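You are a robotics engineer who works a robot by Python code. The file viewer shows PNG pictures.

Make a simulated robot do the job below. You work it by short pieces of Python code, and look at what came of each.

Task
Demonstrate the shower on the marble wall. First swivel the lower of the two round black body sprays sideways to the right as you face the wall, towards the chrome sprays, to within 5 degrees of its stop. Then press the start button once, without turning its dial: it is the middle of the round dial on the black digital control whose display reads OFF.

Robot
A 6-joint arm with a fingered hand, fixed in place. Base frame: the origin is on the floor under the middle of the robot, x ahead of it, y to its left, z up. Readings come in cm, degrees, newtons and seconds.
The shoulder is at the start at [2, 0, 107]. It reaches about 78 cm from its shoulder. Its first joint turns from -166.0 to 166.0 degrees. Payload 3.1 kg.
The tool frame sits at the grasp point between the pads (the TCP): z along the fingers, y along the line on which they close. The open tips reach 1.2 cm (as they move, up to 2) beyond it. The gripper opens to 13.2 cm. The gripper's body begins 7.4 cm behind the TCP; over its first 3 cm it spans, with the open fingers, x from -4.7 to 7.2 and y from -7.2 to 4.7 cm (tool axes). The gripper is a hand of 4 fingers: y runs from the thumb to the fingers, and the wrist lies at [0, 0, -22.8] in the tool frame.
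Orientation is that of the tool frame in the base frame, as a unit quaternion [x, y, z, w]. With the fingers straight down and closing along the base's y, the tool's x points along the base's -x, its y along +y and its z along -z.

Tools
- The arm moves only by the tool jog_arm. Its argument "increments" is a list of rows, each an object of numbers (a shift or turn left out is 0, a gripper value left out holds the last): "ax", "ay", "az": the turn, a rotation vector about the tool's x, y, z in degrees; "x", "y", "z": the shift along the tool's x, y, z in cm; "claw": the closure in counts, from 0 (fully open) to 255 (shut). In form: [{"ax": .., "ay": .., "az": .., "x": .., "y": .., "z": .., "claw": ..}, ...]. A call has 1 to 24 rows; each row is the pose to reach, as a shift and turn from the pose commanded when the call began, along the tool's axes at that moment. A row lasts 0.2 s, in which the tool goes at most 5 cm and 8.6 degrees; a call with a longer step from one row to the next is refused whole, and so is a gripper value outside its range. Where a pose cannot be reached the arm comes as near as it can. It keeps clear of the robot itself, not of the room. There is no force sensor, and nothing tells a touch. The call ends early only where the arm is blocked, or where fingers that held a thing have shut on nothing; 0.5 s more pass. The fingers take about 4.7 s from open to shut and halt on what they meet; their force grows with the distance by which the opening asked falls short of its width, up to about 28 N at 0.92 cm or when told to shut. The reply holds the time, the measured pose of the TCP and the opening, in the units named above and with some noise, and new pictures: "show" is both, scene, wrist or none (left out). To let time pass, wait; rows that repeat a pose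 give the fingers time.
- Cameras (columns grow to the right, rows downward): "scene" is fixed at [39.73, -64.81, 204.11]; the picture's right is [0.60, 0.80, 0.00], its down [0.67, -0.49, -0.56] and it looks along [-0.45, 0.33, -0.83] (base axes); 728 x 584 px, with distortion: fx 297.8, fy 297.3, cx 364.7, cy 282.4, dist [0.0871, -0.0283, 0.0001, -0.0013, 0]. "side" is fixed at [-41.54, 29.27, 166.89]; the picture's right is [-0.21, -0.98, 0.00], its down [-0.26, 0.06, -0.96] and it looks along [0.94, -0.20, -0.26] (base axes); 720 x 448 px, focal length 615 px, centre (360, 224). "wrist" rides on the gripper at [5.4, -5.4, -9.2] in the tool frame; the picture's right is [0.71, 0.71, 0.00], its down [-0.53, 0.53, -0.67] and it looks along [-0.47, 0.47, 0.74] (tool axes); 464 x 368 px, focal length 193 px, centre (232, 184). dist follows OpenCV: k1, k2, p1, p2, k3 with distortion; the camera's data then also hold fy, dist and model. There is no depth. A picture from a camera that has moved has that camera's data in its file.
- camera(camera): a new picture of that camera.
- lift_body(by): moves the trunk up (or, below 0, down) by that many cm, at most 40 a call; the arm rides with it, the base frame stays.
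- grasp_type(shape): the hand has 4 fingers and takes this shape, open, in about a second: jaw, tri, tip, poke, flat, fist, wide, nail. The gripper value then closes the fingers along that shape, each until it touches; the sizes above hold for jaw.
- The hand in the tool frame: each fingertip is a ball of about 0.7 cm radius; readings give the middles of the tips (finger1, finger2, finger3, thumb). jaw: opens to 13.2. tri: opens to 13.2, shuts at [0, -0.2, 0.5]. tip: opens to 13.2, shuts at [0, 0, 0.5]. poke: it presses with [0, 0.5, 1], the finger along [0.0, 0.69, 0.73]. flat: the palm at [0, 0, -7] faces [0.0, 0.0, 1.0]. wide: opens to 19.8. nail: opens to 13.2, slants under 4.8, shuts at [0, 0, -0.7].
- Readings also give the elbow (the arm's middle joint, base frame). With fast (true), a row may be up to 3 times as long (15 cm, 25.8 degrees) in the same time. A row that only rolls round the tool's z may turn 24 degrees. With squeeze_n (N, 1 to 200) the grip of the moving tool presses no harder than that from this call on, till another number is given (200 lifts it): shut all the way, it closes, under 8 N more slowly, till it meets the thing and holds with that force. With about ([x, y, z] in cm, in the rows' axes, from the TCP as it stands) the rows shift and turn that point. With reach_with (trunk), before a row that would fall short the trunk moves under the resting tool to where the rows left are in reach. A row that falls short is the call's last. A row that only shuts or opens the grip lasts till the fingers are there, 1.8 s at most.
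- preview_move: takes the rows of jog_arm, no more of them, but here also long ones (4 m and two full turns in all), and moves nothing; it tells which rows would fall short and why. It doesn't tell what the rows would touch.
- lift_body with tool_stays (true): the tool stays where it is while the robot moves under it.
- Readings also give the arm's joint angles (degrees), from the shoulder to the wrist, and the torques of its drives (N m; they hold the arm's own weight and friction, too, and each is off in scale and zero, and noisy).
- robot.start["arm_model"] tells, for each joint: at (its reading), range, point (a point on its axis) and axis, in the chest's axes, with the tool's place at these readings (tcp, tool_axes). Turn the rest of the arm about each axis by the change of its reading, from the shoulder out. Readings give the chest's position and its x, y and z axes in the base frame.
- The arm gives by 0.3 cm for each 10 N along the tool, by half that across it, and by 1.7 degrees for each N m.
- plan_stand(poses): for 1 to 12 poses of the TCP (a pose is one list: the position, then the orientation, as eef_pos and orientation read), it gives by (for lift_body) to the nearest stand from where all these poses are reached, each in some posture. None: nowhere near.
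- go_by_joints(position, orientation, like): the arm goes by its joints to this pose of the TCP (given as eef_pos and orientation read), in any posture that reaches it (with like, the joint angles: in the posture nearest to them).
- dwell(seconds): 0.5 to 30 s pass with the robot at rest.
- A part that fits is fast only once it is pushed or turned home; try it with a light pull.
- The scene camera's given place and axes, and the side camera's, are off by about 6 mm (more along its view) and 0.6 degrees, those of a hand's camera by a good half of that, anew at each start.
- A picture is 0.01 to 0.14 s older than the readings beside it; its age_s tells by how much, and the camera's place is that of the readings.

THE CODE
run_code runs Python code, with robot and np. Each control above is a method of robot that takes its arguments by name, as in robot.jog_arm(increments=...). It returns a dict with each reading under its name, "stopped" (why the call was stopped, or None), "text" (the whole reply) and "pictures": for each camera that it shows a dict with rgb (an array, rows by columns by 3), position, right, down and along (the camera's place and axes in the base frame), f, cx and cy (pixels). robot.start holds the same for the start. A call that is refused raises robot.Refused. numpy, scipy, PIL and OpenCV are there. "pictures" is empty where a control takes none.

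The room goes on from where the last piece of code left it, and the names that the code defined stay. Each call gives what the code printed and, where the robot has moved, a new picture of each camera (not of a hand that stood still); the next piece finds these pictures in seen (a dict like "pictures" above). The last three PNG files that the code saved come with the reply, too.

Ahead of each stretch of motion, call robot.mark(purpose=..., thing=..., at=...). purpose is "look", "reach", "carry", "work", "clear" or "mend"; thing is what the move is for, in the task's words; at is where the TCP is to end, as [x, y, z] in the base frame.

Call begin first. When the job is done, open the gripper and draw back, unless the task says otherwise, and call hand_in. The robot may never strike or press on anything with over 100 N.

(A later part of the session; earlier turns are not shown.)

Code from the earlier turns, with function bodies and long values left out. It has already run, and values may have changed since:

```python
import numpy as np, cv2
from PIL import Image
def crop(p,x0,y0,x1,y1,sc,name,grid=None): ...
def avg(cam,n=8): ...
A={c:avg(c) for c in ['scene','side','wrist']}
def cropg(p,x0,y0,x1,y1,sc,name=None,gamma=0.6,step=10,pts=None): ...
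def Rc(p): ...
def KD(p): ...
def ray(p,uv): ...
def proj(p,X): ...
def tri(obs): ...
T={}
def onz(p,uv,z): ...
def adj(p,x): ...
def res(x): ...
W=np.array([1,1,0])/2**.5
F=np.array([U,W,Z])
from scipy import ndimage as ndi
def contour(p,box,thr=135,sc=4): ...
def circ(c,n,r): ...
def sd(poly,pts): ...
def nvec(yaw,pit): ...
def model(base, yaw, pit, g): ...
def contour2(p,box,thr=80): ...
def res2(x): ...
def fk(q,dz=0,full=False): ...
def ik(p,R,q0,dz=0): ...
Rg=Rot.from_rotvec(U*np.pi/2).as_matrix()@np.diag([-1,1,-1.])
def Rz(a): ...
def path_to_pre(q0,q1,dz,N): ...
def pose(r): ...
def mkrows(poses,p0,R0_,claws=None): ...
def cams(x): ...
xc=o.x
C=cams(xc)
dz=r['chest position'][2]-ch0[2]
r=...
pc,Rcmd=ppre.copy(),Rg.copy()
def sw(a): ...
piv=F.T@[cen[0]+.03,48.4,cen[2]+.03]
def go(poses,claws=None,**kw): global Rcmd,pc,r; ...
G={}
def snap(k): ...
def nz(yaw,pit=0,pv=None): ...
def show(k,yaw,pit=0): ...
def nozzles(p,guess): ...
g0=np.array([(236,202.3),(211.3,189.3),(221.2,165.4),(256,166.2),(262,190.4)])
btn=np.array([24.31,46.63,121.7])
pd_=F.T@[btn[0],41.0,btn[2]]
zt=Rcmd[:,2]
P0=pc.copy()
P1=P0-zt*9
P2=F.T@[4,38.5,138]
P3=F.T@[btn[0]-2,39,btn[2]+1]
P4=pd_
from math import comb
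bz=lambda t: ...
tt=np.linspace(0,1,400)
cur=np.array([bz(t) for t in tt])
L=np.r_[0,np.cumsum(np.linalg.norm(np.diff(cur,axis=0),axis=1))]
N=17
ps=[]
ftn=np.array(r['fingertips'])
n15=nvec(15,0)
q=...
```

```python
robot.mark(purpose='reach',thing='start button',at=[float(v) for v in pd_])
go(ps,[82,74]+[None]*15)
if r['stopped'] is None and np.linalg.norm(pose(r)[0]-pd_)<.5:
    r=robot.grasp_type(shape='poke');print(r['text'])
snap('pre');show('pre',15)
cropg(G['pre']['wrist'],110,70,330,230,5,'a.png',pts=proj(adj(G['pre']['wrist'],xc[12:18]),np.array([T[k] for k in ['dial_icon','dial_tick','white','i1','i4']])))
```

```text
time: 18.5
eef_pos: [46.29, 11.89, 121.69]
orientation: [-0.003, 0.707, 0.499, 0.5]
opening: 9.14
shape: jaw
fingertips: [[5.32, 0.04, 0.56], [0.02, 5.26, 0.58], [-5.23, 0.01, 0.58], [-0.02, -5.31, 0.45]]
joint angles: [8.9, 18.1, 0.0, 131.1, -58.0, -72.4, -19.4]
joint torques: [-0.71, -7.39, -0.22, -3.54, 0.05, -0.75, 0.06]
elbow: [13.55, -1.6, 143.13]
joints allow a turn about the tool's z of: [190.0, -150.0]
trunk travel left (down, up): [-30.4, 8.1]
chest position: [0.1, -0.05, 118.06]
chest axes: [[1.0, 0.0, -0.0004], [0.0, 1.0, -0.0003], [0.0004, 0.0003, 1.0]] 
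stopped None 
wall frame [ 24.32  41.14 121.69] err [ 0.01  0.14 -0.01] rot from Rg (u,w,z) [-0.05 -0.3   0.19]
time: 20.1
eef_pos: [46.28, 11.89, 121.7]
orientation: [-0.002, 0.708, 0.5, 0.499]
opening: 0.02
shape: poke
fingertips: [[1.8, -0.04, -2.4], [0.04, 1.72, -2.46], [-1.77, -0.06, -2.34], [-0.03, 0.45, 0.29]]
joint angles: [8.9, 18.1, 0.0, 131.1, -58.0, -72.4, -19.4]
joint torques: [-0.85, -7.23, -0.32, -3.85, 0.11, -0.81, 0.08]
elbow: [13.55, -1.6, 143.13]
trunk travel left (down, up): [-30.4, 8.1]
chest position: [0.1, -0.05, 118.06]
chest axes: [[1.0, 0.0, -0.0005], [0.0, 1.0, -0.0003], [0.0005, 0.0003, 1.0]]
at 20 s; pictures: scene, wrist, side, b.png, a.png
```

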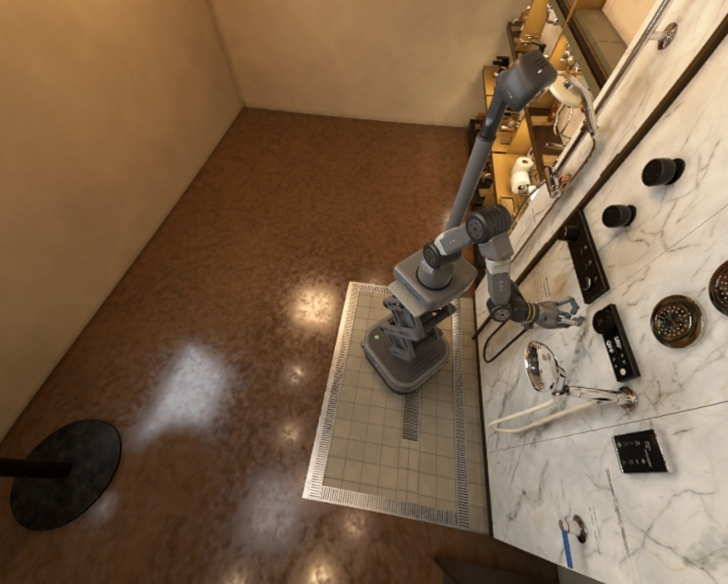

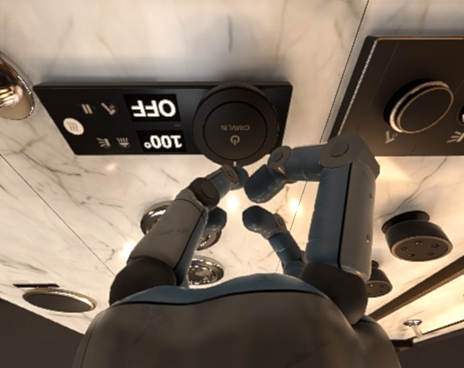

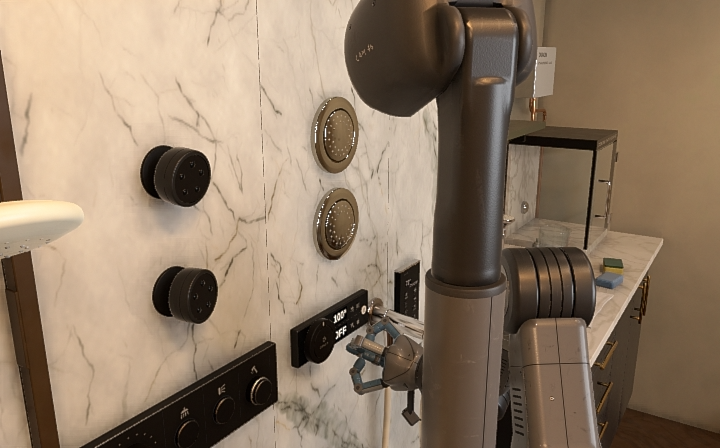

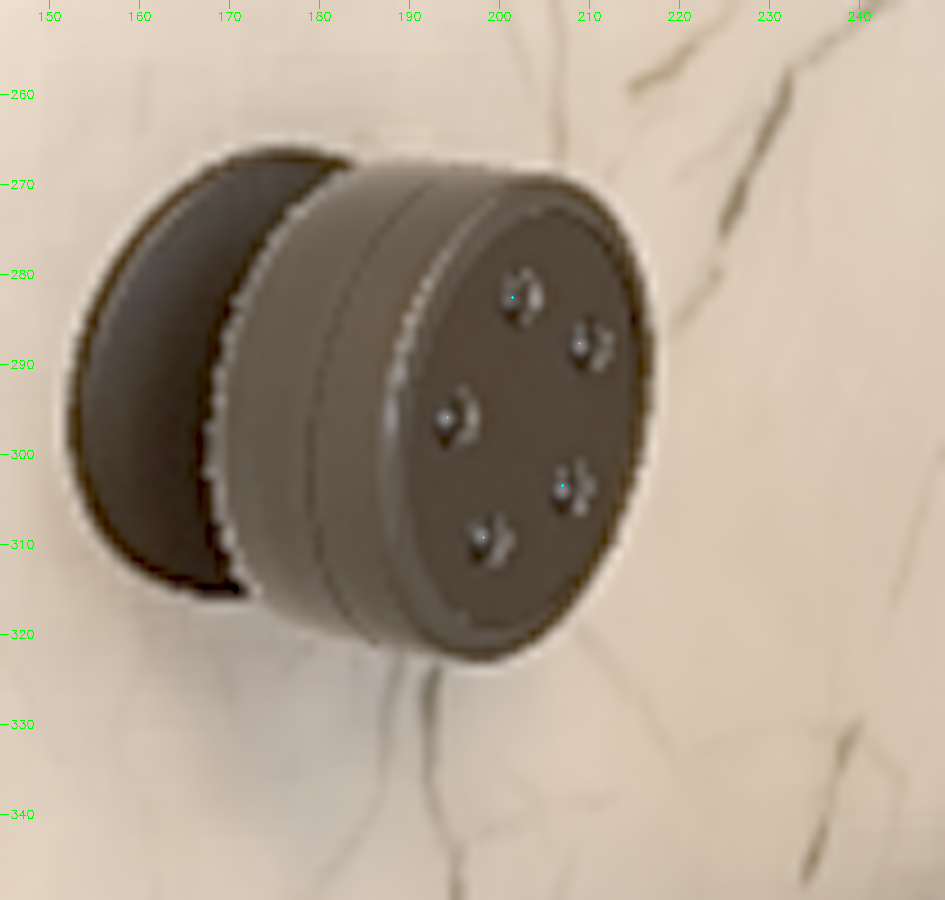

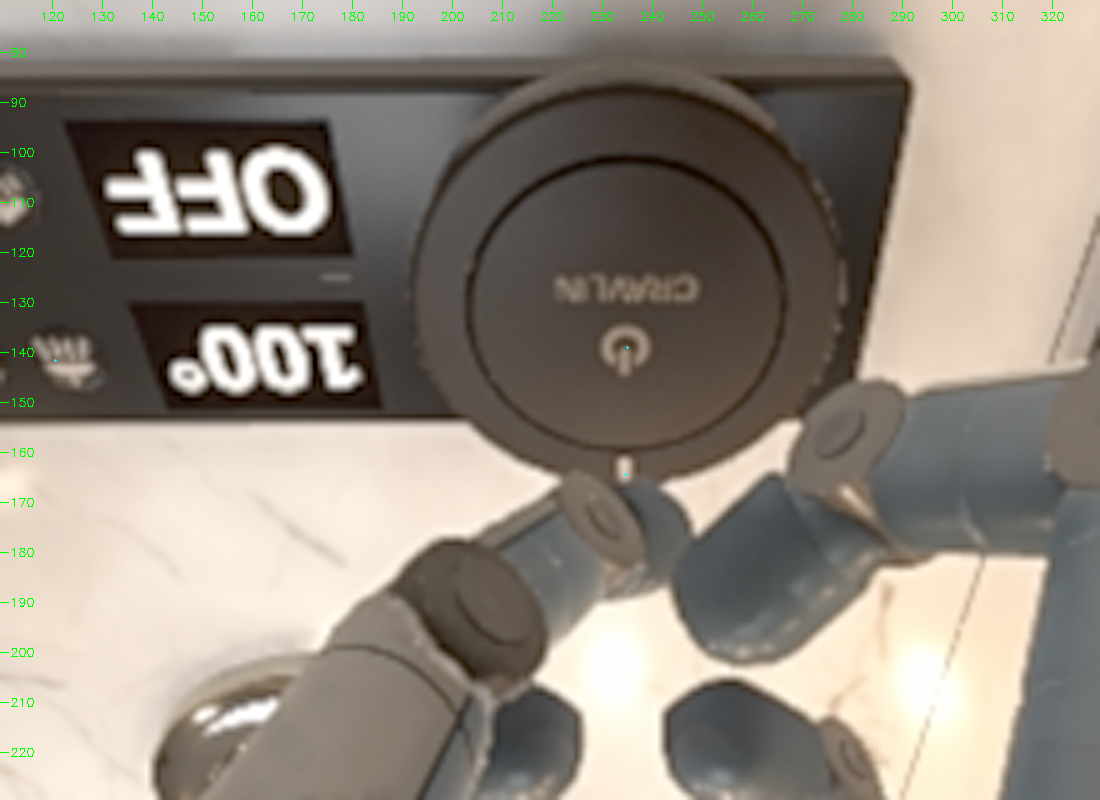

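```python
Cw=adj(G['pre']['wrist'],xc[12:18])
def onw(p,uv,w):
    d=ray(p,uv);return F@(p['position']+d*(w-p['position']@W)/(d@W))
e=np.array([onw(Cw,uv,46.63) for uv in [(235,101),(234.5,159.7),(203.2,131),(266.4,131.5)]]);print(e)
X,er=tri([(Cw,(234.6,139.2)),(C['wB'],(261.7,211)),(C['side'],(323.8,338.7))]);print(F@X,er)
btn=np.array([e[2:,0].mean(),(F@X)[1],e[:2,2].mean()]);print(btn)
assert np.linalg.norm(btn-[24.31,46.63,121.65])<.4
tipo=np.array([-.03,.45,.99])
def pr(d): return F.T@(btn+[0,d,0])-Rg@tipo,Rg
robot.mark(purpose='work',thing='start button',at=[float(v) for v in pr(.4)[0]])
go([pr(d) for d in (-3.9,-2.7,-1.6,-.8,-.3,0,.2,.4)]);
```

```text
[[ 24.34  46.63 118.86]
 [ 24.32  46.63 124.06]
 [ 26.91  46.63 121.23]
 [ 21.73  46.63 121.28]]
[ 24.31  46.63 121.97] [np.float64(0.02318821426259521), np.float64(0.02536222318445702), np.float64(0.028436293075241415)]
[ 24.32  46.63 121.46]
time: 22.2
eef_pos: [49.83, 14.77, 121.04]
orientation: [-0.001, 0.708, 0.499, 0.499]
opening: 0.02
shape: poke
fingertips: [[1.9, -0.05, -2.69], [0.03, 1.86, -2.74], [-1.89, -0.06, -2.69], [-0.01, 0.17, 0.36]]
joint angles: [2.3, 23.8, 0.0, 122.9, -52.4, -67.9, -19.3]
joint torques: [-2.84, -9.27, -0.26, -5.91, 0.05, -1.5, 0.12]
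elbow: [16.05, -0.51, 141.63]
joints allow a turn about the tool's z of: [190.0, -150.0]
trunk travel left (down, up): [-30.4, 8.1]
chest position: [-0.04, -0.06, 118.13]
chest axes: [[1.0, -0.0002, 0.0001], [0.0002, 1.0, 0.0006], [-0.0001, -0.0006, 1.0]] 
stopped None 
wall frame [ 24.79  45.68 121.04] err [ 0.17 -0.36 -0.08] rot from Rg (u,w,z) [-0.19 -0.08  0.08]
at 22 s; pictures: scene, wrist, side
```

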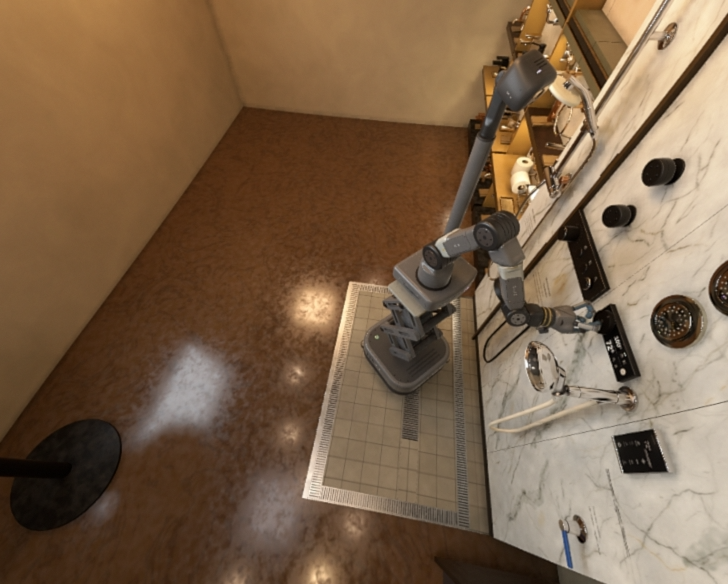

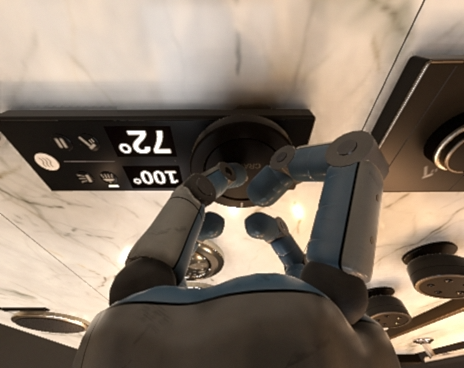

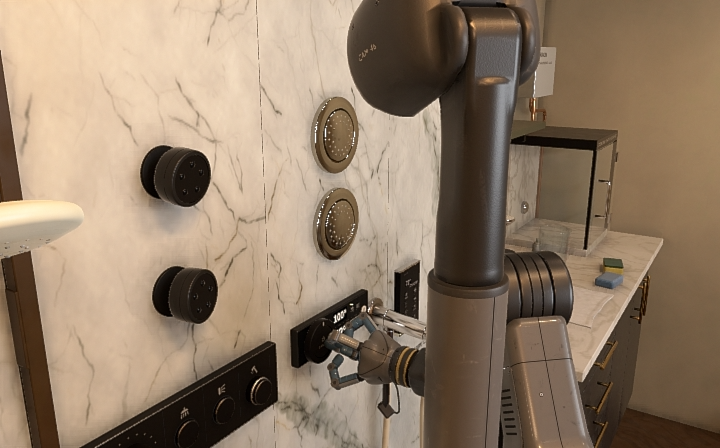

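```python
ps=[pr(d) for d in (-.4,-1.8,-4,-6.5,-8.7,-10)]
robot.mark(purpose='clear',thing='start button',at=[float(v) for v in ps[-1][0]])
go(ps)
if r['stopped'] is None and np.linalg.norm(pose(r)[0]-pc)<.5:
    r=robot.grasp_type(shape='jaw');print(r['text'])
snap('end');show('end',15)
cropg(G['end']['wrist'],130,50,330,170,5,'a.png',pts=proj(adj(G['end']['wrist'],xc[12:18]),np.array([T[k] for k in ['dial_icon','dial_tick']])))
a=cropg(A['side'],125,130,385,440,2.4,step=50);b=cropg(G['end']['side'],125,130,385,440,2.4,step=50)
Image.fromarray(np.hstack([a,b])).save('c.png')
```

```text
time: 23.8
eef_pos: [42.64, 7.76, 121.16]
orientation: [-0.001, 0.708, 0.499, 0.5]
opening: 0.02
shape: poke
fingertips: [[1.9, -0.05, -2.69], [0.03, 1.86, -2.74], [-1.89, -0.06, -2.69], [-0.01, -0.01, 0.54]]
joint angles: [18.8, 15.6, 0.0, 137.3, -66.5, -78.3, -20.5]
joint torques: [-1.04, -5.97, -0.44, -4.18, 0.03, -0.93, 0.15]
elbow: [12.21, -3.16, 143.43]
joints allow a turn about the tool's z of: [190.0, -150.0]
trunk travel left (down, up): [-30.4, 8.1]
chest position: [0.02, -0.03, 118.13]
chest axes: [[1.0, 0.0, -0.0003], [0.0, 1.0, -0.0002], [0.0003, 0.0002, 1.0]] 
stopped None 
wall frame [ 24.66  35.64 121.16] err [ 0.05 -0.    0.04] rot from Rg (u,w,z) [-0.13 -0.14  0.02]
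time: 24.7
eef_pos: [42.71, 7.81, 121.21]
orientation: [-0.001, 0.708, 0.499, 0.5]
opening: 13.17
shape: jaw
fingertips: [[7.19, -0.03, 0.71], [-0.03, 7.05, 0.59], [-7.08, 0.03, 0.63], [0.02, -7.15, 0.59]]
joint angles: [18.8, 15.7, 0.0, 137.2, -66.4, -78.3, -20.5]
joint torques: [-0.71, -6.77, -0.48, -3.63, 0.05, -0.85, 0.1]
elbow: [12.21, -3.16, 143.43]
trunk travel left (down, up): [-30.4, 8.1]
chest position: [0.03, -0.02, 118.13]
chest axes: [[1.0, 0.0, -0.0004], [0.0, 1.0, -0.0003], [0.0004, 0.0003, 1.0]]
at 25 s; pictures: scene, wrist, side, b.png, a.png, c.png
```

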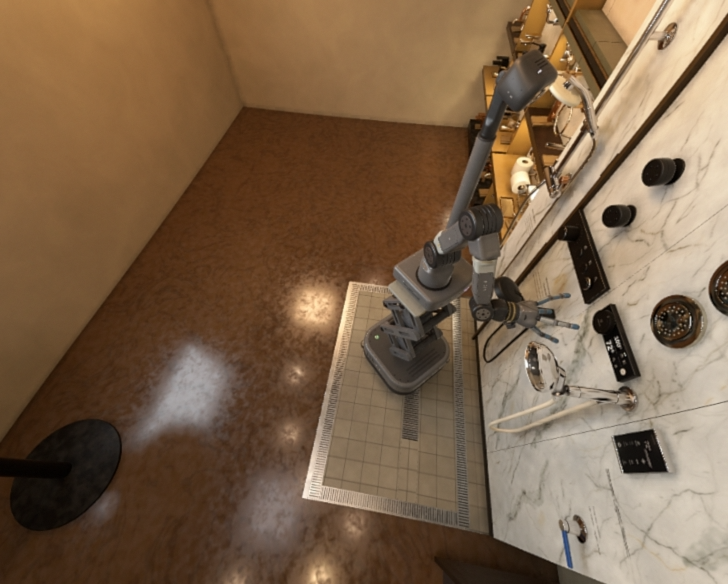

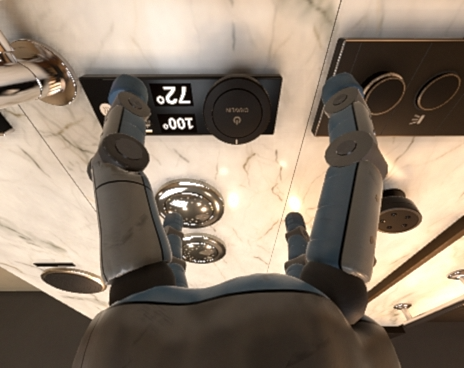

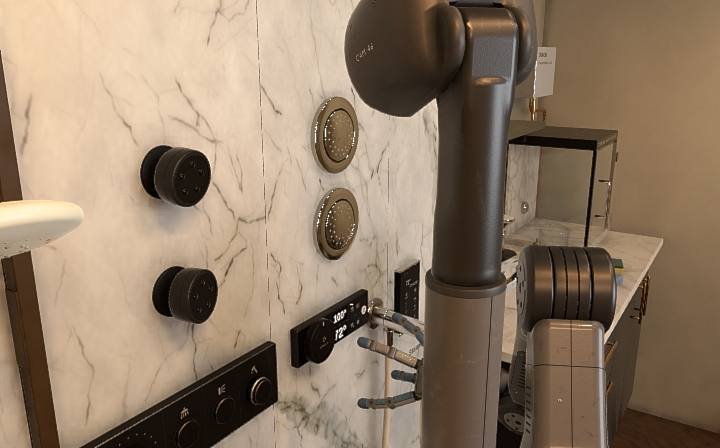

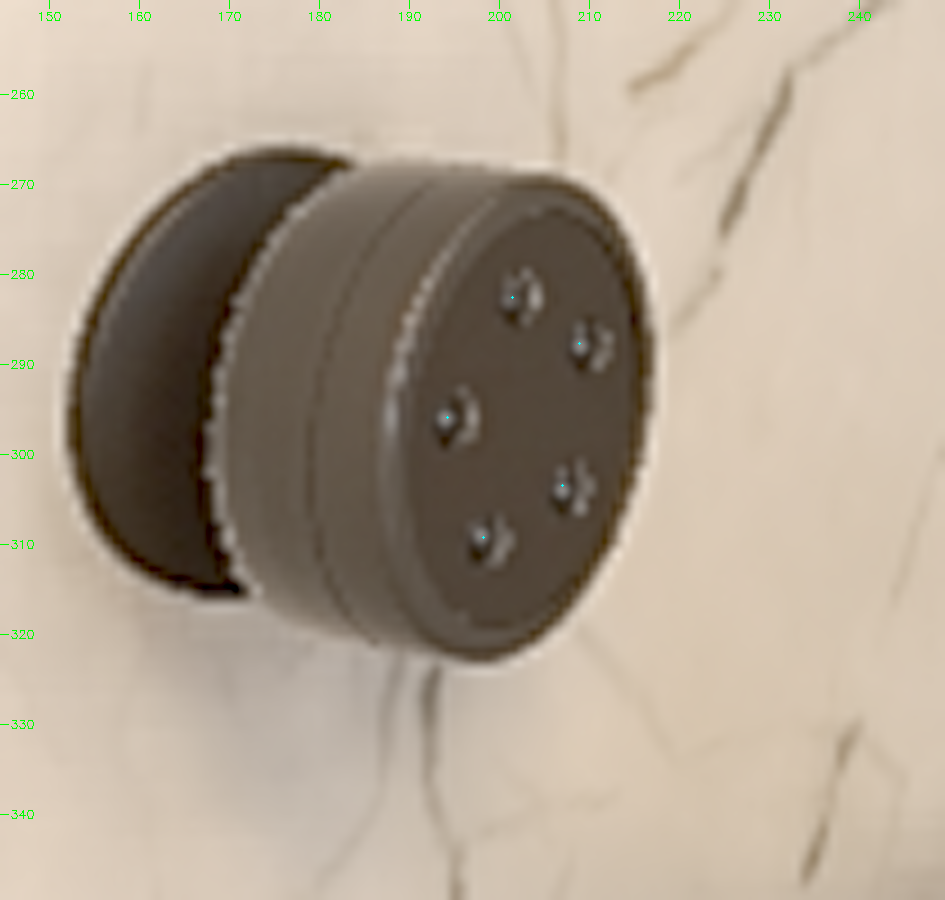

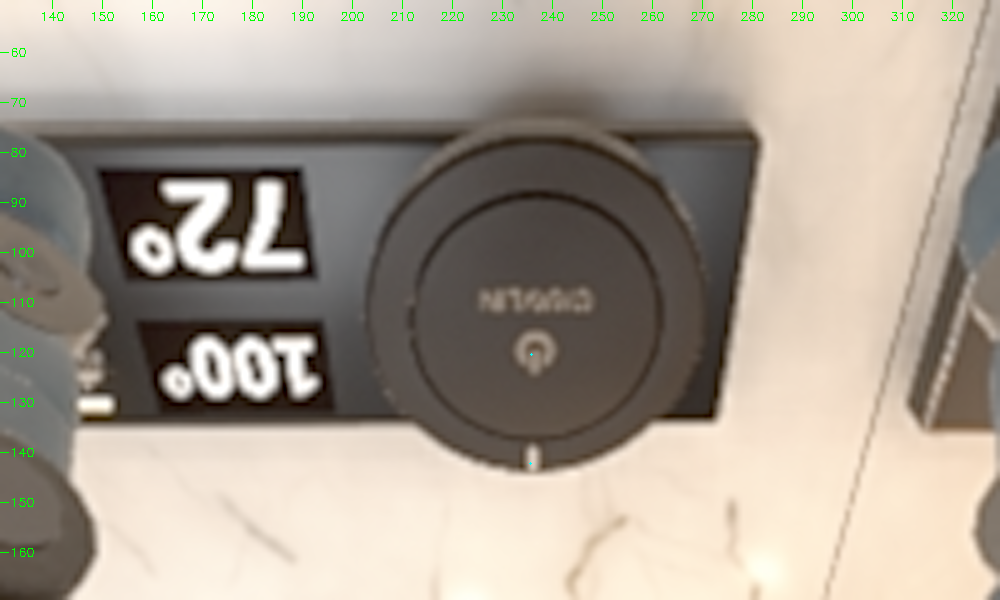

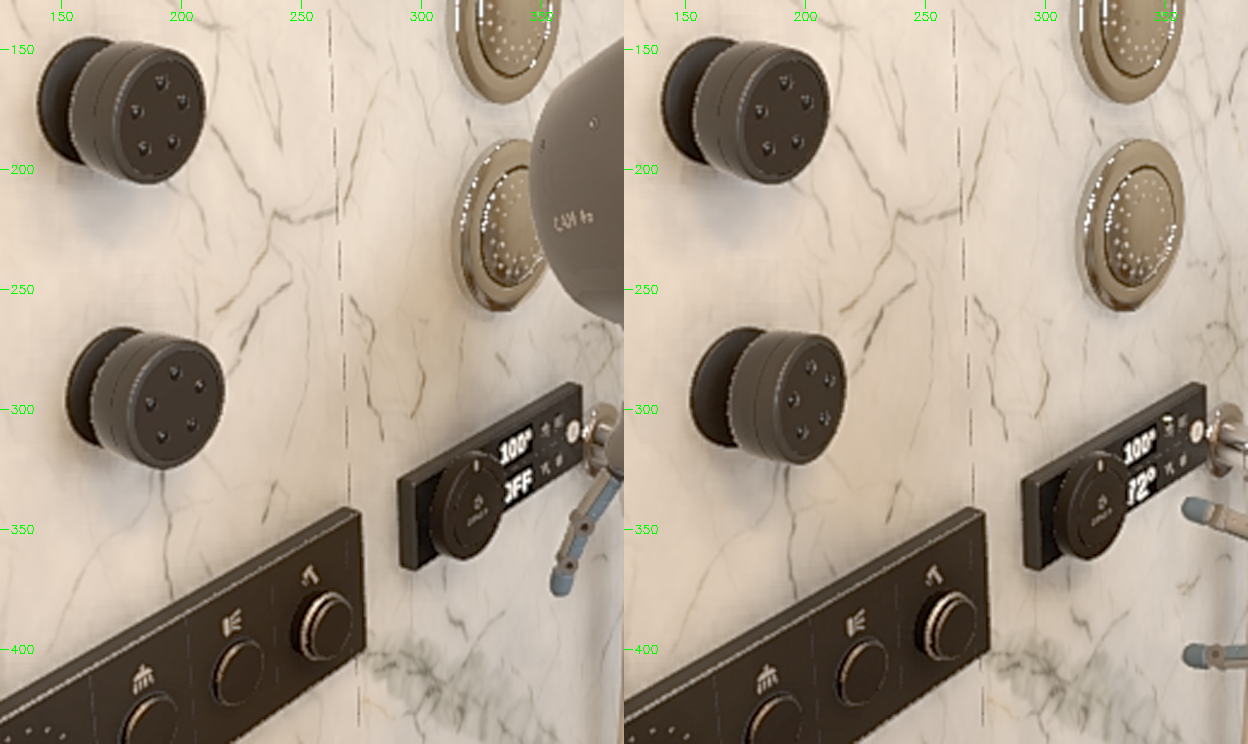

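Request:
hand_in()

```text
Handed in.
```

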